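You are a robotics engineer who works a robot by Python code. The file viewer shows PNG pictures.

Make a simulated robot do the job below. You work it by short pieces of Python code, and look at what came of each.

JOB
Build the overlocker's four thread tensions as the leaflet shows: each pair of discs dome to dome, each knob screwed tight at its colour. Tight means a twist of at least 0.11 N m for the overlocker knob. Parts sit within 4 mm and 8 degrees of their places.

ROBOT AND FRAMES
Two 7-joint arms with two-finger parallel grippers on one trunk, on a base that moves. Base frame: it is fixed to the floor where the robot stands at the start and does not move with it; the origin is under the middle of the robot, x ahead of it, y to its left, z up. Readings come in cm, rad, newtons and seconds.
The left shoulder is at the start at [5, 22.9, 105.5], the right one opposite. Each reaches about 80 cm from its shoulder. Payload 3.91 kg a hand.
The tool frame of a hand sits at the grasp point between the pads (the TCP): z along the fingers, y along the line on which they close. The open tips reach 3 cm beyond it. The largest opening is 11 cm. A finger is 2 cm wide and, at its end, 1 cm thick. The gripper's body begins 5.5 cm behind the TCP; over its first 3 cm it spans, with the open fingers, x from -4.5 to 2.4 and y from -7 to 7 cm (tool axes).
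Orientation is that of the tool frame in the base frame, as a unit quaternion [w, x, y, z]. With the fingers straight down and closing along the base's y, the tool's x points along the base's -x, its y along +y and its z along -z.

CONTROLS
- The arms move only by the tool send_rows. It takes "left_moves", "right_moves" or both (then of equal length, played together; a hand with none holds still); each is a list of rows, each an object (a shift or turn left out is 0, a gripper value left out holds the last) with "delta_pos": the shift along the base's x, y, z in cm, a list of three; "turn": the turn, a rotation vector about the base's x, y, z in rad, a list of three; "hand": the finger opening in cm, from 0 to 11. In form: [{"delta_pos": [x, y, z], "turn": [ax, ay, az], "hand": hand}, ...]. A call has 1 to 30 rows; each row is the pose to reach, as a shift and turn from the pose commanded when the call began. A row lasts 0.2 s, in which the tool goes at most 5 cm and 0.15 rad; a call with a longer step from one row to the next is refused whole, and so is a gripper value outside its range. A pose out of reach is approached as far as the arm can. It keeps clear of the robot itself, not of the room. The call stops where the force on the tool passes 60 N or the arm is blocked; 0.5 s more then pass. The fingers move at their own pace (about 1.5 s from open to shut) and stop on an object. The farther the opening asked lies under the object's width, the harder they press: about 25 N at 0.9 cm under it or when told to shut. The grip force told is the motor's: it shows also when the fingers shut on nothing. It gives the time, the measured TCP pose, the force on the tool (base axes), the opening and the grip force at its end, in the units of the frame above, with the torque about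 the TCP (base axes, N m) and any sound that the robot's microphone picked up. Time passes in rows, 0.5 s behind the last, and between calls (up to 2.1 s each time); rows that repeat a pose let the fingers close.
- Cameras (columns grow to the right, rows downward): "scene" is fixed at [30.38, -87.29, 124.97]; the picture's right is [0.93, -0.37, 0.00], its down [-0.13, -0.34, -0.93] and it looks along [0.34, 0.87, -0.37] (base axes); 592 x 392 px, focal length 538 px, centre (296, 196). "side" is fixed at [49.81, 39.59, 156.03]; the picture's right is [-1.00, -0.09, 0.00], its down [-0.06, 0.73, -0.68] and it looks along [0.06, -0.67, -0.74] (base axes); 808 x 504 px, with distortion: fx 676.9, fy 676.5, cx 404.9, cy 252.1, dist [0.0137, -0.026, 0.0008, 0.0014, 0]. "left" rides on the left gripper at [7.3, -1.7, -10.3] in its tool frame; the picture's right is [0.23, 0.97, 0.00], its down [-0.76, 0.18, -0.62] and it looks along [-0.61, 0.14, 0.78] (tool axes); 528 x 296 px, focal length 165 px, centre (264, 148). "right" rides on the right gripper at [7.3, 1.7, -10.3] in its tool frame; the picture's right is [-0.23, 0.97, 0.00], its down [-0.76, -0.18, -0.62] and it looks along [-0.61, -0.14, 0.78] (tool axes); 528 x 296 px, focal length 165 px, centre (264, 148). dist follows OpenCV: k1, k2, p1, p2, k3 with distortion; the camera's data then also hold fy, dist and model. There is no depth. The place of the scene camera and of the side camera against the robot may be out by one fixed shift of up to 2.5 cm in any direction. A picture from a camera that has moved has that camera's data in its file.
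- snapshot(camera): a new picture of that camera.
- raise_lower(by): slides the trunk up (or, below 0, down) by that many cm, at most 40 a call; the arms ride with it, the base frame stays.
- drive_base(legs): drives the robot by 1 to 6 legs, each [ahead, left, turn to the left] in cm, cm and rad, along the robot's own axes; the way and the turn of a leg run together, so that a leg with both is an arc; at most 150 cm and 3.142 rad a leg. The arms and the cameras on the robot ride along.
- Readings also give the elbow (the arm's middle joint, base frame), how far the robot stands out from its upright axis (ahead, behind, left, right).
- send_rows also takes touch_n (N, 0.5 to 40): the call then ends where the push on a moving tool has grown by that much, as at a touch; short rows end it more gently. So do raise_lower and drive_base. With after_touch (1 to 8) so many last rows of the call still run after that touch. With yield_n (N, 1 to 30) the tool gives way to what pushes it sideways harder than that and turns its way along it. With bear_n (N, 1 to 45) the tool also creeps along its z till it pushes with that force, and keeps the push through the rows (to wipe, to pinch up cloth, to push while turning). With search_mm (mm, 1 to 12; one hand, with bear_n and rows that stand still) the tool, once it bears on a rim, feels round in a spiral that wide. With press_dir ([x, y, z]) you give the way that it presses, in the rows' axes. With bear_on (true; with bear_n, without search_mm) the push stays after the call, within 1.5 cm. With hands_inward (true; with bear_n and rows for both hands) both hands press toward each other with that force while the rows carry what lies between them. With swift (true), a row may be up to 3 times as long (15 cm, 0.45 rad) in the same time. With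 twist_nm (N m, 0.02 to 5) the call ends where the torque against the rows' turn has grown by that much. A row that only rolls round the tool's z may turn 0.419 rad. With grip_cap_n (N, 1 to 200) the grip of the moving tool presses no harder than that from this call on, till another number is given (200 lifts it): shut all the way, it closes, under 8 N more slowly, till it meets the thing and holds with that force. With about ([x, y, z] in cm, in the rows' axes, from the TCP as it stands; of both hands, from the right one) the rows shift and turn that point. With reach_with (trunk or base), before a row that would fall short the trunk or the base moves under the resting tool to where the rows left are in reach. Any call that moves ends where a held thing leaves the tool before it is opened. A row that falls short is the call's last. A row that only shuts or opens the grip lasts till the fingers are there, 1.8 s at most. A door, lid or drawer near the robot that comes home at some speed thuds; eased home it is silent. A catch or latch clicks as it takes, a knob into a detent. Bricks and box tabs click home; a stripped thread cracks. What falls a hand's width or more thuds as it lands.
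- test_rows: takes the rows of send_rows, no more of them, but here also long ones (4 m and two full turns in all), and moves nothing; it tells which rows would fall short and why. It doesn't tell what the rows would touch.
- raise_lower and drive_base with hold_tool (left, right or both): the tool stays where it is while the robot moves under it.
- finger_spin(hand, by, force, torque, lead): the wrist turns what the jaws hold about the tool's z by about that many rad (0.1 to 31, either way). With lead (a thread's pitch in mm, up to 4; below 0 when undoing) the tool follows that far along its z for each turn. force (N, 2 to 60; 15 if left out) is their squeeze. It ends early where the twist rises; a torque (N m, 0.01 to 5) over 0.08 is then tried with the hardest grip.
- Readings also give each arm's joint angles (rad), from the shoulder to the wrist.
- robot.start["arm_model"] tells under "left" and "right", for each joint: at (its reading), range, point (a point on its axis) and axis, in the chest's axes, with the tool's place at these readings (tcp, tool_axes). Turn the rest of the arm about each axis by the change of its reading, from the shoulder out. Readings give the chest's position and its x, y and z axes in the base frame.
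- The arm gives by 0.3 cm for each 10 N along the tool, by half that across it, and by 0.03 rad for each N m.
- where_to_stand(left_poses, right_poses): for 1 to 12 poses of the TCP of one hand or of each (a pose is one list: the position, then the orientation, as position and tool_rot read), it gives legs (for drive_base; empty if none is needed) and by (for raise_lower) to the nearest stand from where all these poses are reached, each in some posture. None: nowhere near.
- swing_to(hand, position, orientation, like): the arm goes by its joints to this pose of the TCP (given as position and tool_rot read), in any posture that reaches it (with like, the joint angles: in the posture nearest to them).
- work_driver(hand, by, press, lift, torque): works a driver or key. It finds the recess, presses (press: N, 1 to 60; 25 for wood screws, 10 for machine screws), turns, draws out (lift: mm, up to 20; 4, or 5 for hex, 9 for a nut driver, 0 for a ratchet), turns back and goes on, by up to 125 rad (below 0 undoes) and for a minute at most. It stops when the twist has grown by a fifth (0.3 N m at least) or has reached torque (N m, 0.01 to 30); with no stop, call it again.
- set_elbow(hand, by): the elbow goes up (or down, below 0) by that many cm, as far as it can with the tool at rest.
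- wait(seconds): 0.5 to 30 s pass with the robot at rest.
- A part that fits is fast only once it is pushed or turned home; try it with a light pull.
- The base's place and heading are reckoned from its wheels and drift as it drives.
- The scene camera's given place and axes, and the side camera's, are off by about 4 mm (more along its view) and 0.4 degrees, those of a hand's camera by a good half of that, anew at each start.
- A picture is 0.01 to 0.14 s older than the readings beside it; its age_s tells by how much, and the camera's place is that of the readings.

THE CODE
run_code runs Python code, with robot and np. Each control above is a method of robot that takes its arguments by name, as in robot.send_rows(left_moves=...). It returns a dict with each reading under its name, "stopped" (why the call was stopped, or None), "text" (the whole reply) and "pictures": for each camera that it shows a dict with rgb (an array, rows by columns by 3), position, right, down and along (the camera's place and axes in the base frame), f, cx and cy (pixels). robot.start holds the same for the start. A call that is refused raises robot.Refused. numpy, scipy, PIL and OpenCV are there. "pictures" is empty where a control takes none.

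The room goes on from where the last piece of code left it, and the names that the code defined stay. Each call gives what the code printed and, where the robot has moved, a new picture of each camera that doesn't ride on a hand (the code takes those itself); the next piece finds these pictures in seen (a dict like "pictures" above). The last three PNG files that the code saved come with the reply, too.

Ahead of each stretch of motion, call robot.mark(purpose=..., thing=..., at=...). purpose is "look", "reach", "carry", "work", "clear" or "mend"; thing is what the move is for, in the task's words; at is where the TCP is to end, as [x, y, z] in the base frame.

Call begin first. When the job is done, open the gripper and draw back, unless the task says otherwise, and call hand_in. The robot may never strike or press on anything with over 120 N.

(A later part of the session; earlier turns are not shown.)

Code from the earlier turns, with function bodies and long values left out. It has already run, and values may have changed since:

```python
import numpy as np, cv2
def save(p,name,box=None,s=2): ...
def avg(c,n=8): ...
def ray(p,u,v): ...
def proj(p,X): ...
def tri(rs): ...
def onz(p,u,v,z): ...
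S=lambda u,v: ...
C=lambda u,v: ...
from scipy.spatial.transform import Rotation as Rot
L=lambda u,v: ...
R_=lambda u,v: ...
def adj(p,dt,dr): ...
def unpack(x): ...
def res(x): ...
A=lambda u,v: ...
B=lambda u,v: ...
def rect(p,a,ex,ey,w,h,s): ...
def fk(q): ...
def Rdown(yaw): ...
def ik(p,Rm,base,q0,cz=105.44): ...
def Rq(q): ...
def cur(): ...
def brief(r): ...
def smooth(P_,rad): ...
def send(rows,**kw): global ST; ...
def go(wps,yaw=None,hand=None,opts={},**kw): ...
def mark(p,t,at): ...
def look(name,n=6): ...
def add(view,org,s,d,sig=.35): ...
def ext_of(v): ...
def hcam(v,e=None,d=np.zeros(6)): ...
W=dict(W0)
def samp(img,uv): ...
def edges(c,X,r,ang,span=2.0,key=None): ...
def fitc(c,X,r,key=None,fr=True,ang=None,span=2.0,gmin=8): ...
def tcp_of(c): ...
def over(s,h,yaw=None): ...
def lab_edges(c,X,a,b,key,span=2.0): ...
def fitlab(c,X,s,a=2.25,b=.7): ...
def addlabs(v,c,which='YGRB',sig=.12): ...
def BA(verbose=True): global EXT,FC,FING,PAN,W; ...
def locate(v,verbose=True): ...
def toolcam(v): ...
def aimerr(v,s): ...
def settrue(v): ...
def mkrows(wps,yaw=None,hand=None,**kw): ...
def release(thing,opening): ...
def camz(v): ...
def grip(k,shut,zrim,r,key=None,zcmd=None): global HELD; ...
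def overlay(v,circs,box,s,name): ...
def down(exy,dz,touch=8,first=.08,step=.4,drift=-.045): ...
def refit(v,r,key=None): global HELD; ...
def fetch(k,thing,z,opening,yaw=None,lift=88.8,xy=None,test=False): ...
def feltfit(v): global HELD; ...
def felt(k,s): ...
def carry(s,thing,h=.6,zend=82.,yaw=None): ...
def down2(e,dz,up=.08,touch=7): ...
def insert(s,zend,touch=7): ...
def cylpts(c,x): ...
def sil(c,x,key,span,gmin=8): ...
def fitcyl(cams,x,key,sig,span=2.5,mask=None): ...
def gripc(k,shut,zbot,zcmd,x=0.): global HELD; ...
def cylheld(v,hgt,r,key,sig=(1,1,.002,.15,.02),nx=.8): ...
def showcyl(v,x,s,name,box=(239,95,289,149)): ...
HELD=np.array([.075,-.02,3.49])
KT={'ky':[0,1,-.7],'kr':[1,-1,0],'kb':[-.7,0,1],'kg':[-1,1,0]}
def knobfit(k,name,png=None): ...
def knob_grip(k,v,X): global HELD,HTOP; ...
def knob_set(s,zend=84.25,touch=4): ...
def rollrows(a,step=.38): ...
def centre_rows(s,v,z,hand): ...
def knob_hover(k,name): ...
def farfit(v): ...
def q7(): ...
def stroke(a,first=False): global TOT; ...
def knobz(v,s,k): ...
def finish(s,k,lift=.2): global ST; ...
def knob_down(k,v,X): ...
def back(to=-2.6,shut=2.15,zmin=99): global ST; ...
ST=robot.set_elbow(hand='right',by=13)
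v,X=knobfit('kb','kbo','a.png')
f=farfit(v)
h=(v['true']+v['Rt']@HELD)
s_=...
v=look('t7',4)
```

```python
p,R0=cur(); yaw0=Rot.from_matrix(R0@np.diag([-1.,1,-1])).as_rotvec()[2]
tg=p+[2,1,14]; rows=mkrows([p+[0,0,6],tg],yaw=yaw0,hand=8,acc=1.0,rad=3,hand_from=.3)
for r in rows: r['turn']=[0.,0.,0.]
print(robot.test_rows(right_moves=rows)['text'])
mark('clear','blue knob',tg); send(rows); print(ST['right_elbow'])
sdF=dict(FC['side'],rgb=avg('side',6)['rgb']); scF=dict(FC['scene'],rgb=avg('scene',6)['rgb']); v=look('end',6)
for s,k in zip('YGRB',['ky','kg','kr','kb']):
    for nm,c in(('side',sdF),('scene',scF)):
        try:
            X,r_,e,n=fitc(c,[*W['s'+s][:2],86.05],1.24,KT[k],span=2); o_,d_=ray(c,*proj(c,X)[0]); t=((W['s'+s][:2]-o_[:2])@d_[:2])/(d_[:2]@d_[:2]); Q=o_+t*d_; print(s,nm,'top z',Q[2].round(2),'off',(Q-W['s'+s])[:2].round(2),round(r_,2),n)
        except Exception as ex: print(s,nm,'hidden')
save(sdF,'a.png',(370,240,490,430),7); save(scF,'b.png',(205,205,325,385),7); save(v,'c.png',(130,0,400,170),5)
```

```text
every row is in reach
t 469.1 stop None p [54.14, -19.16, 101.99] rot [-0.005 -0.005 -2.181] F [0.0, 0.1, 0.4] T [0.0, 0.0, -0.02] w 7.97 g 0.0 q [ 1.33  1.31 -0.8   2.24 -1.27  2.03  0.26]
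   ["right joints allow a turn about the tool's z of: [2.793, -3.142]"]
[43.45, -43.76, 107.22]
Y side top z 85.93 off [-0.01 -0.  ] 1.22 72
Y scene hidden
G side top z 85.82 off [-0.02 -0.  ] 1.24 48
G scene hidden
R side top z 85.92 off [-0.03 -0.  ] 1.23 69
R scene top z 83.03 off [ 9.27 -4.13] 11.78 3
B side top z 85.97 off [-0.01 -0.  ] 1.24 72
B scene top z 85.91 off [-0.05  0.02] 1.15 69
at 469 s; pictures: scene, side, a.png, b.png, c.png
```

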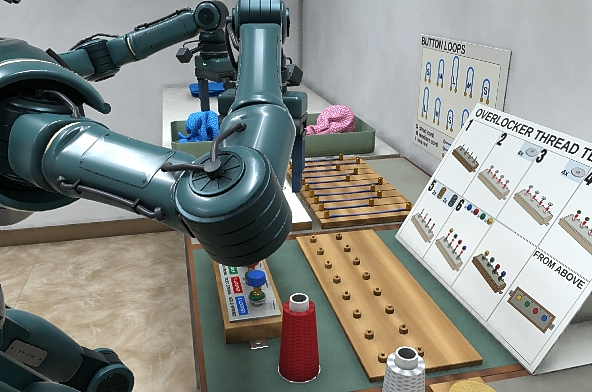

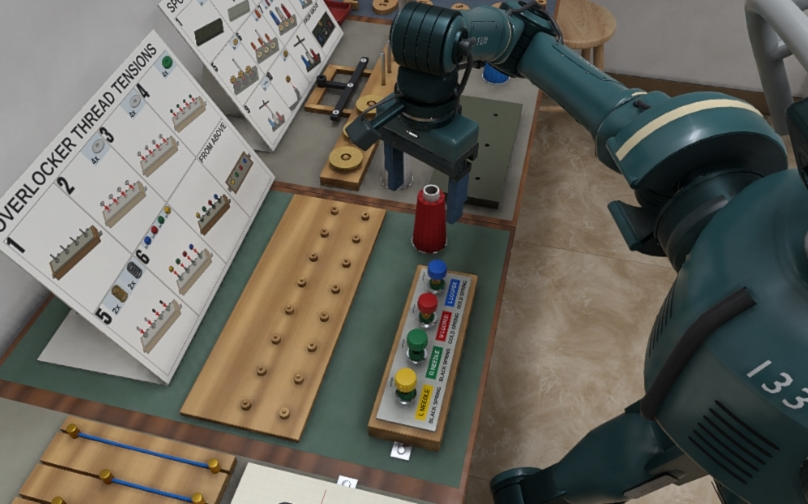

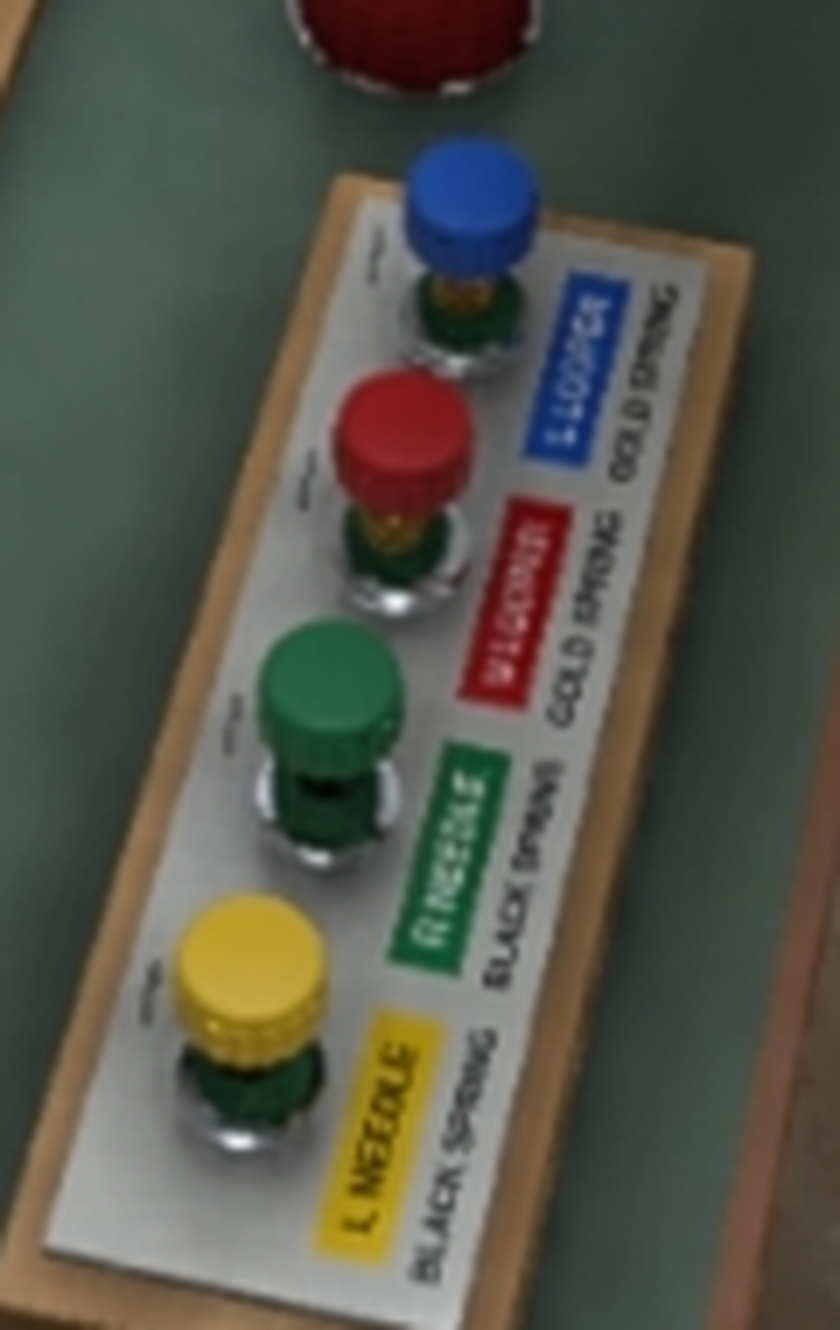

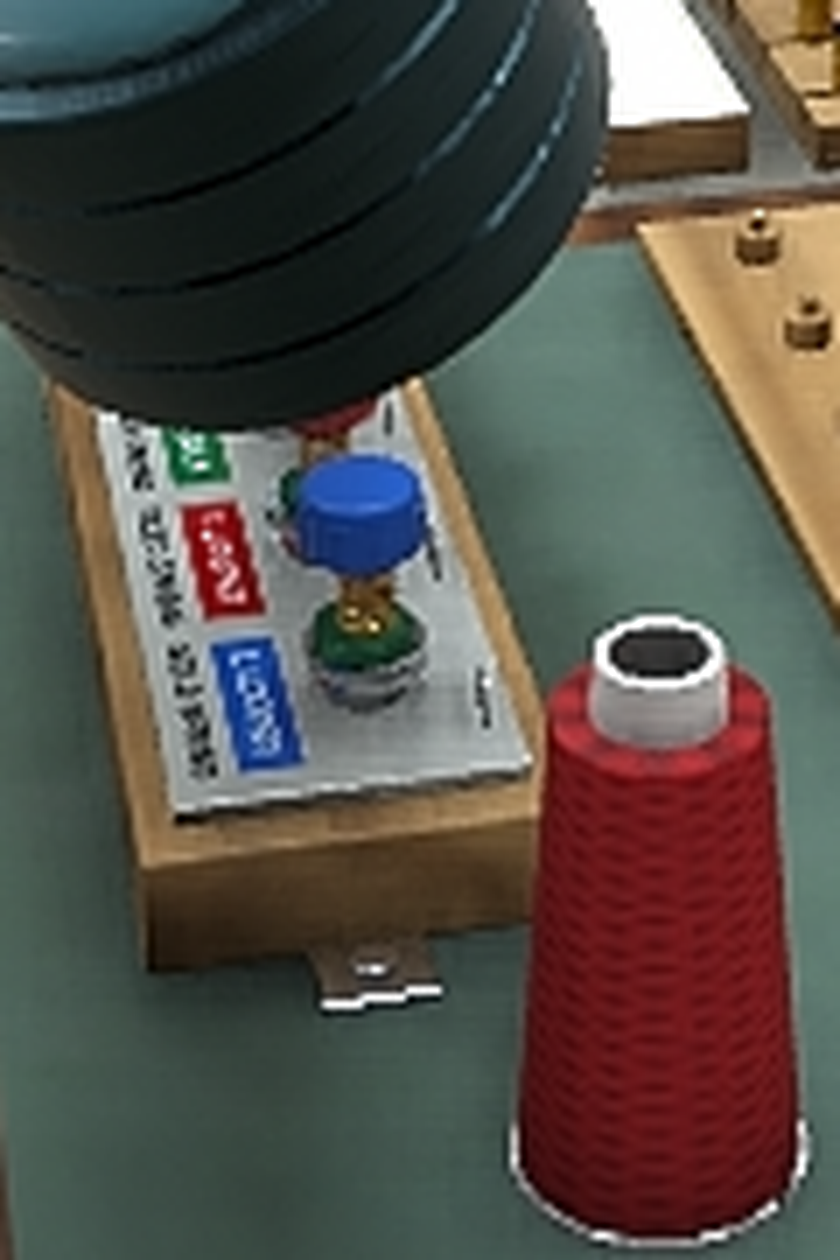

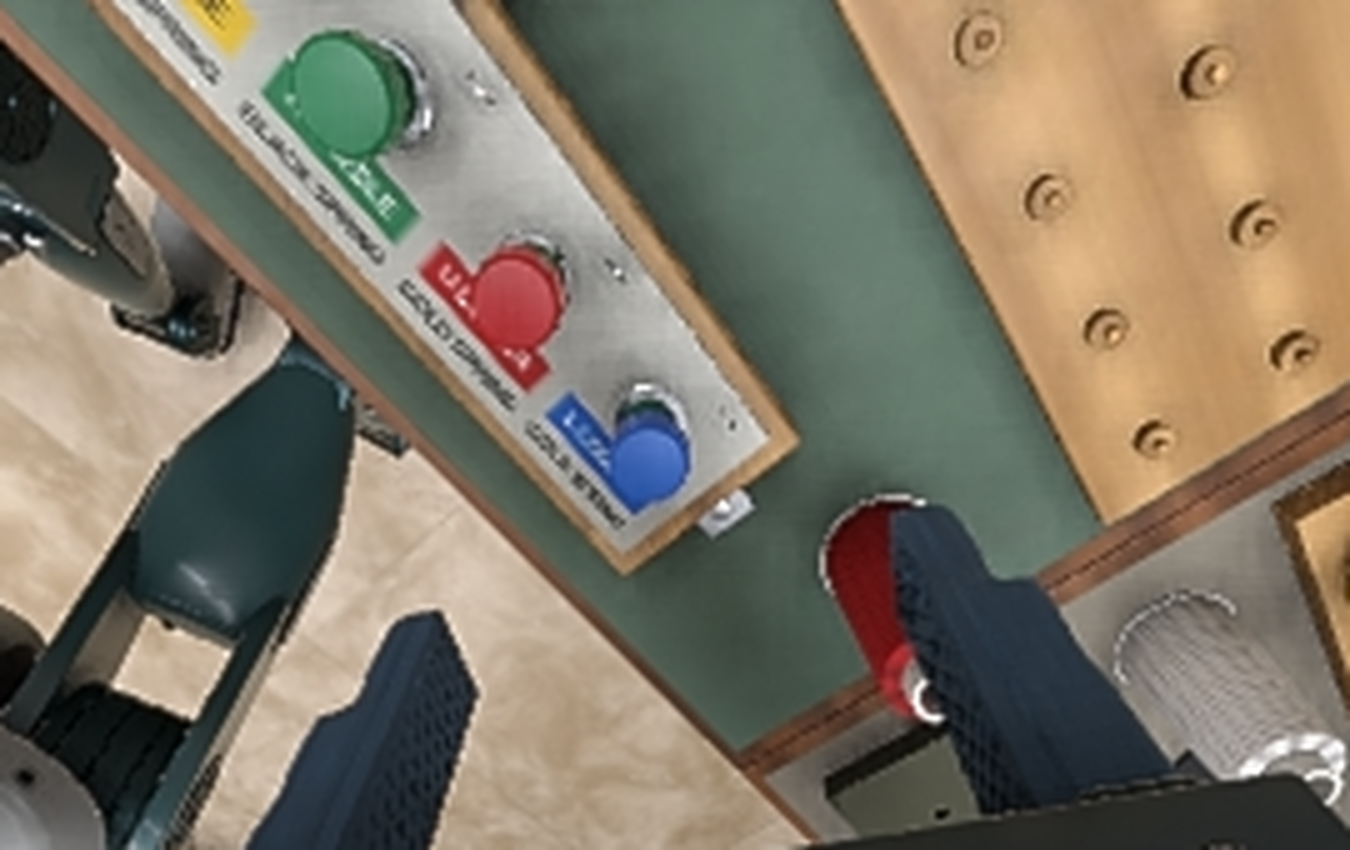

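Request:
hand_in()

```text
Handed in.
```

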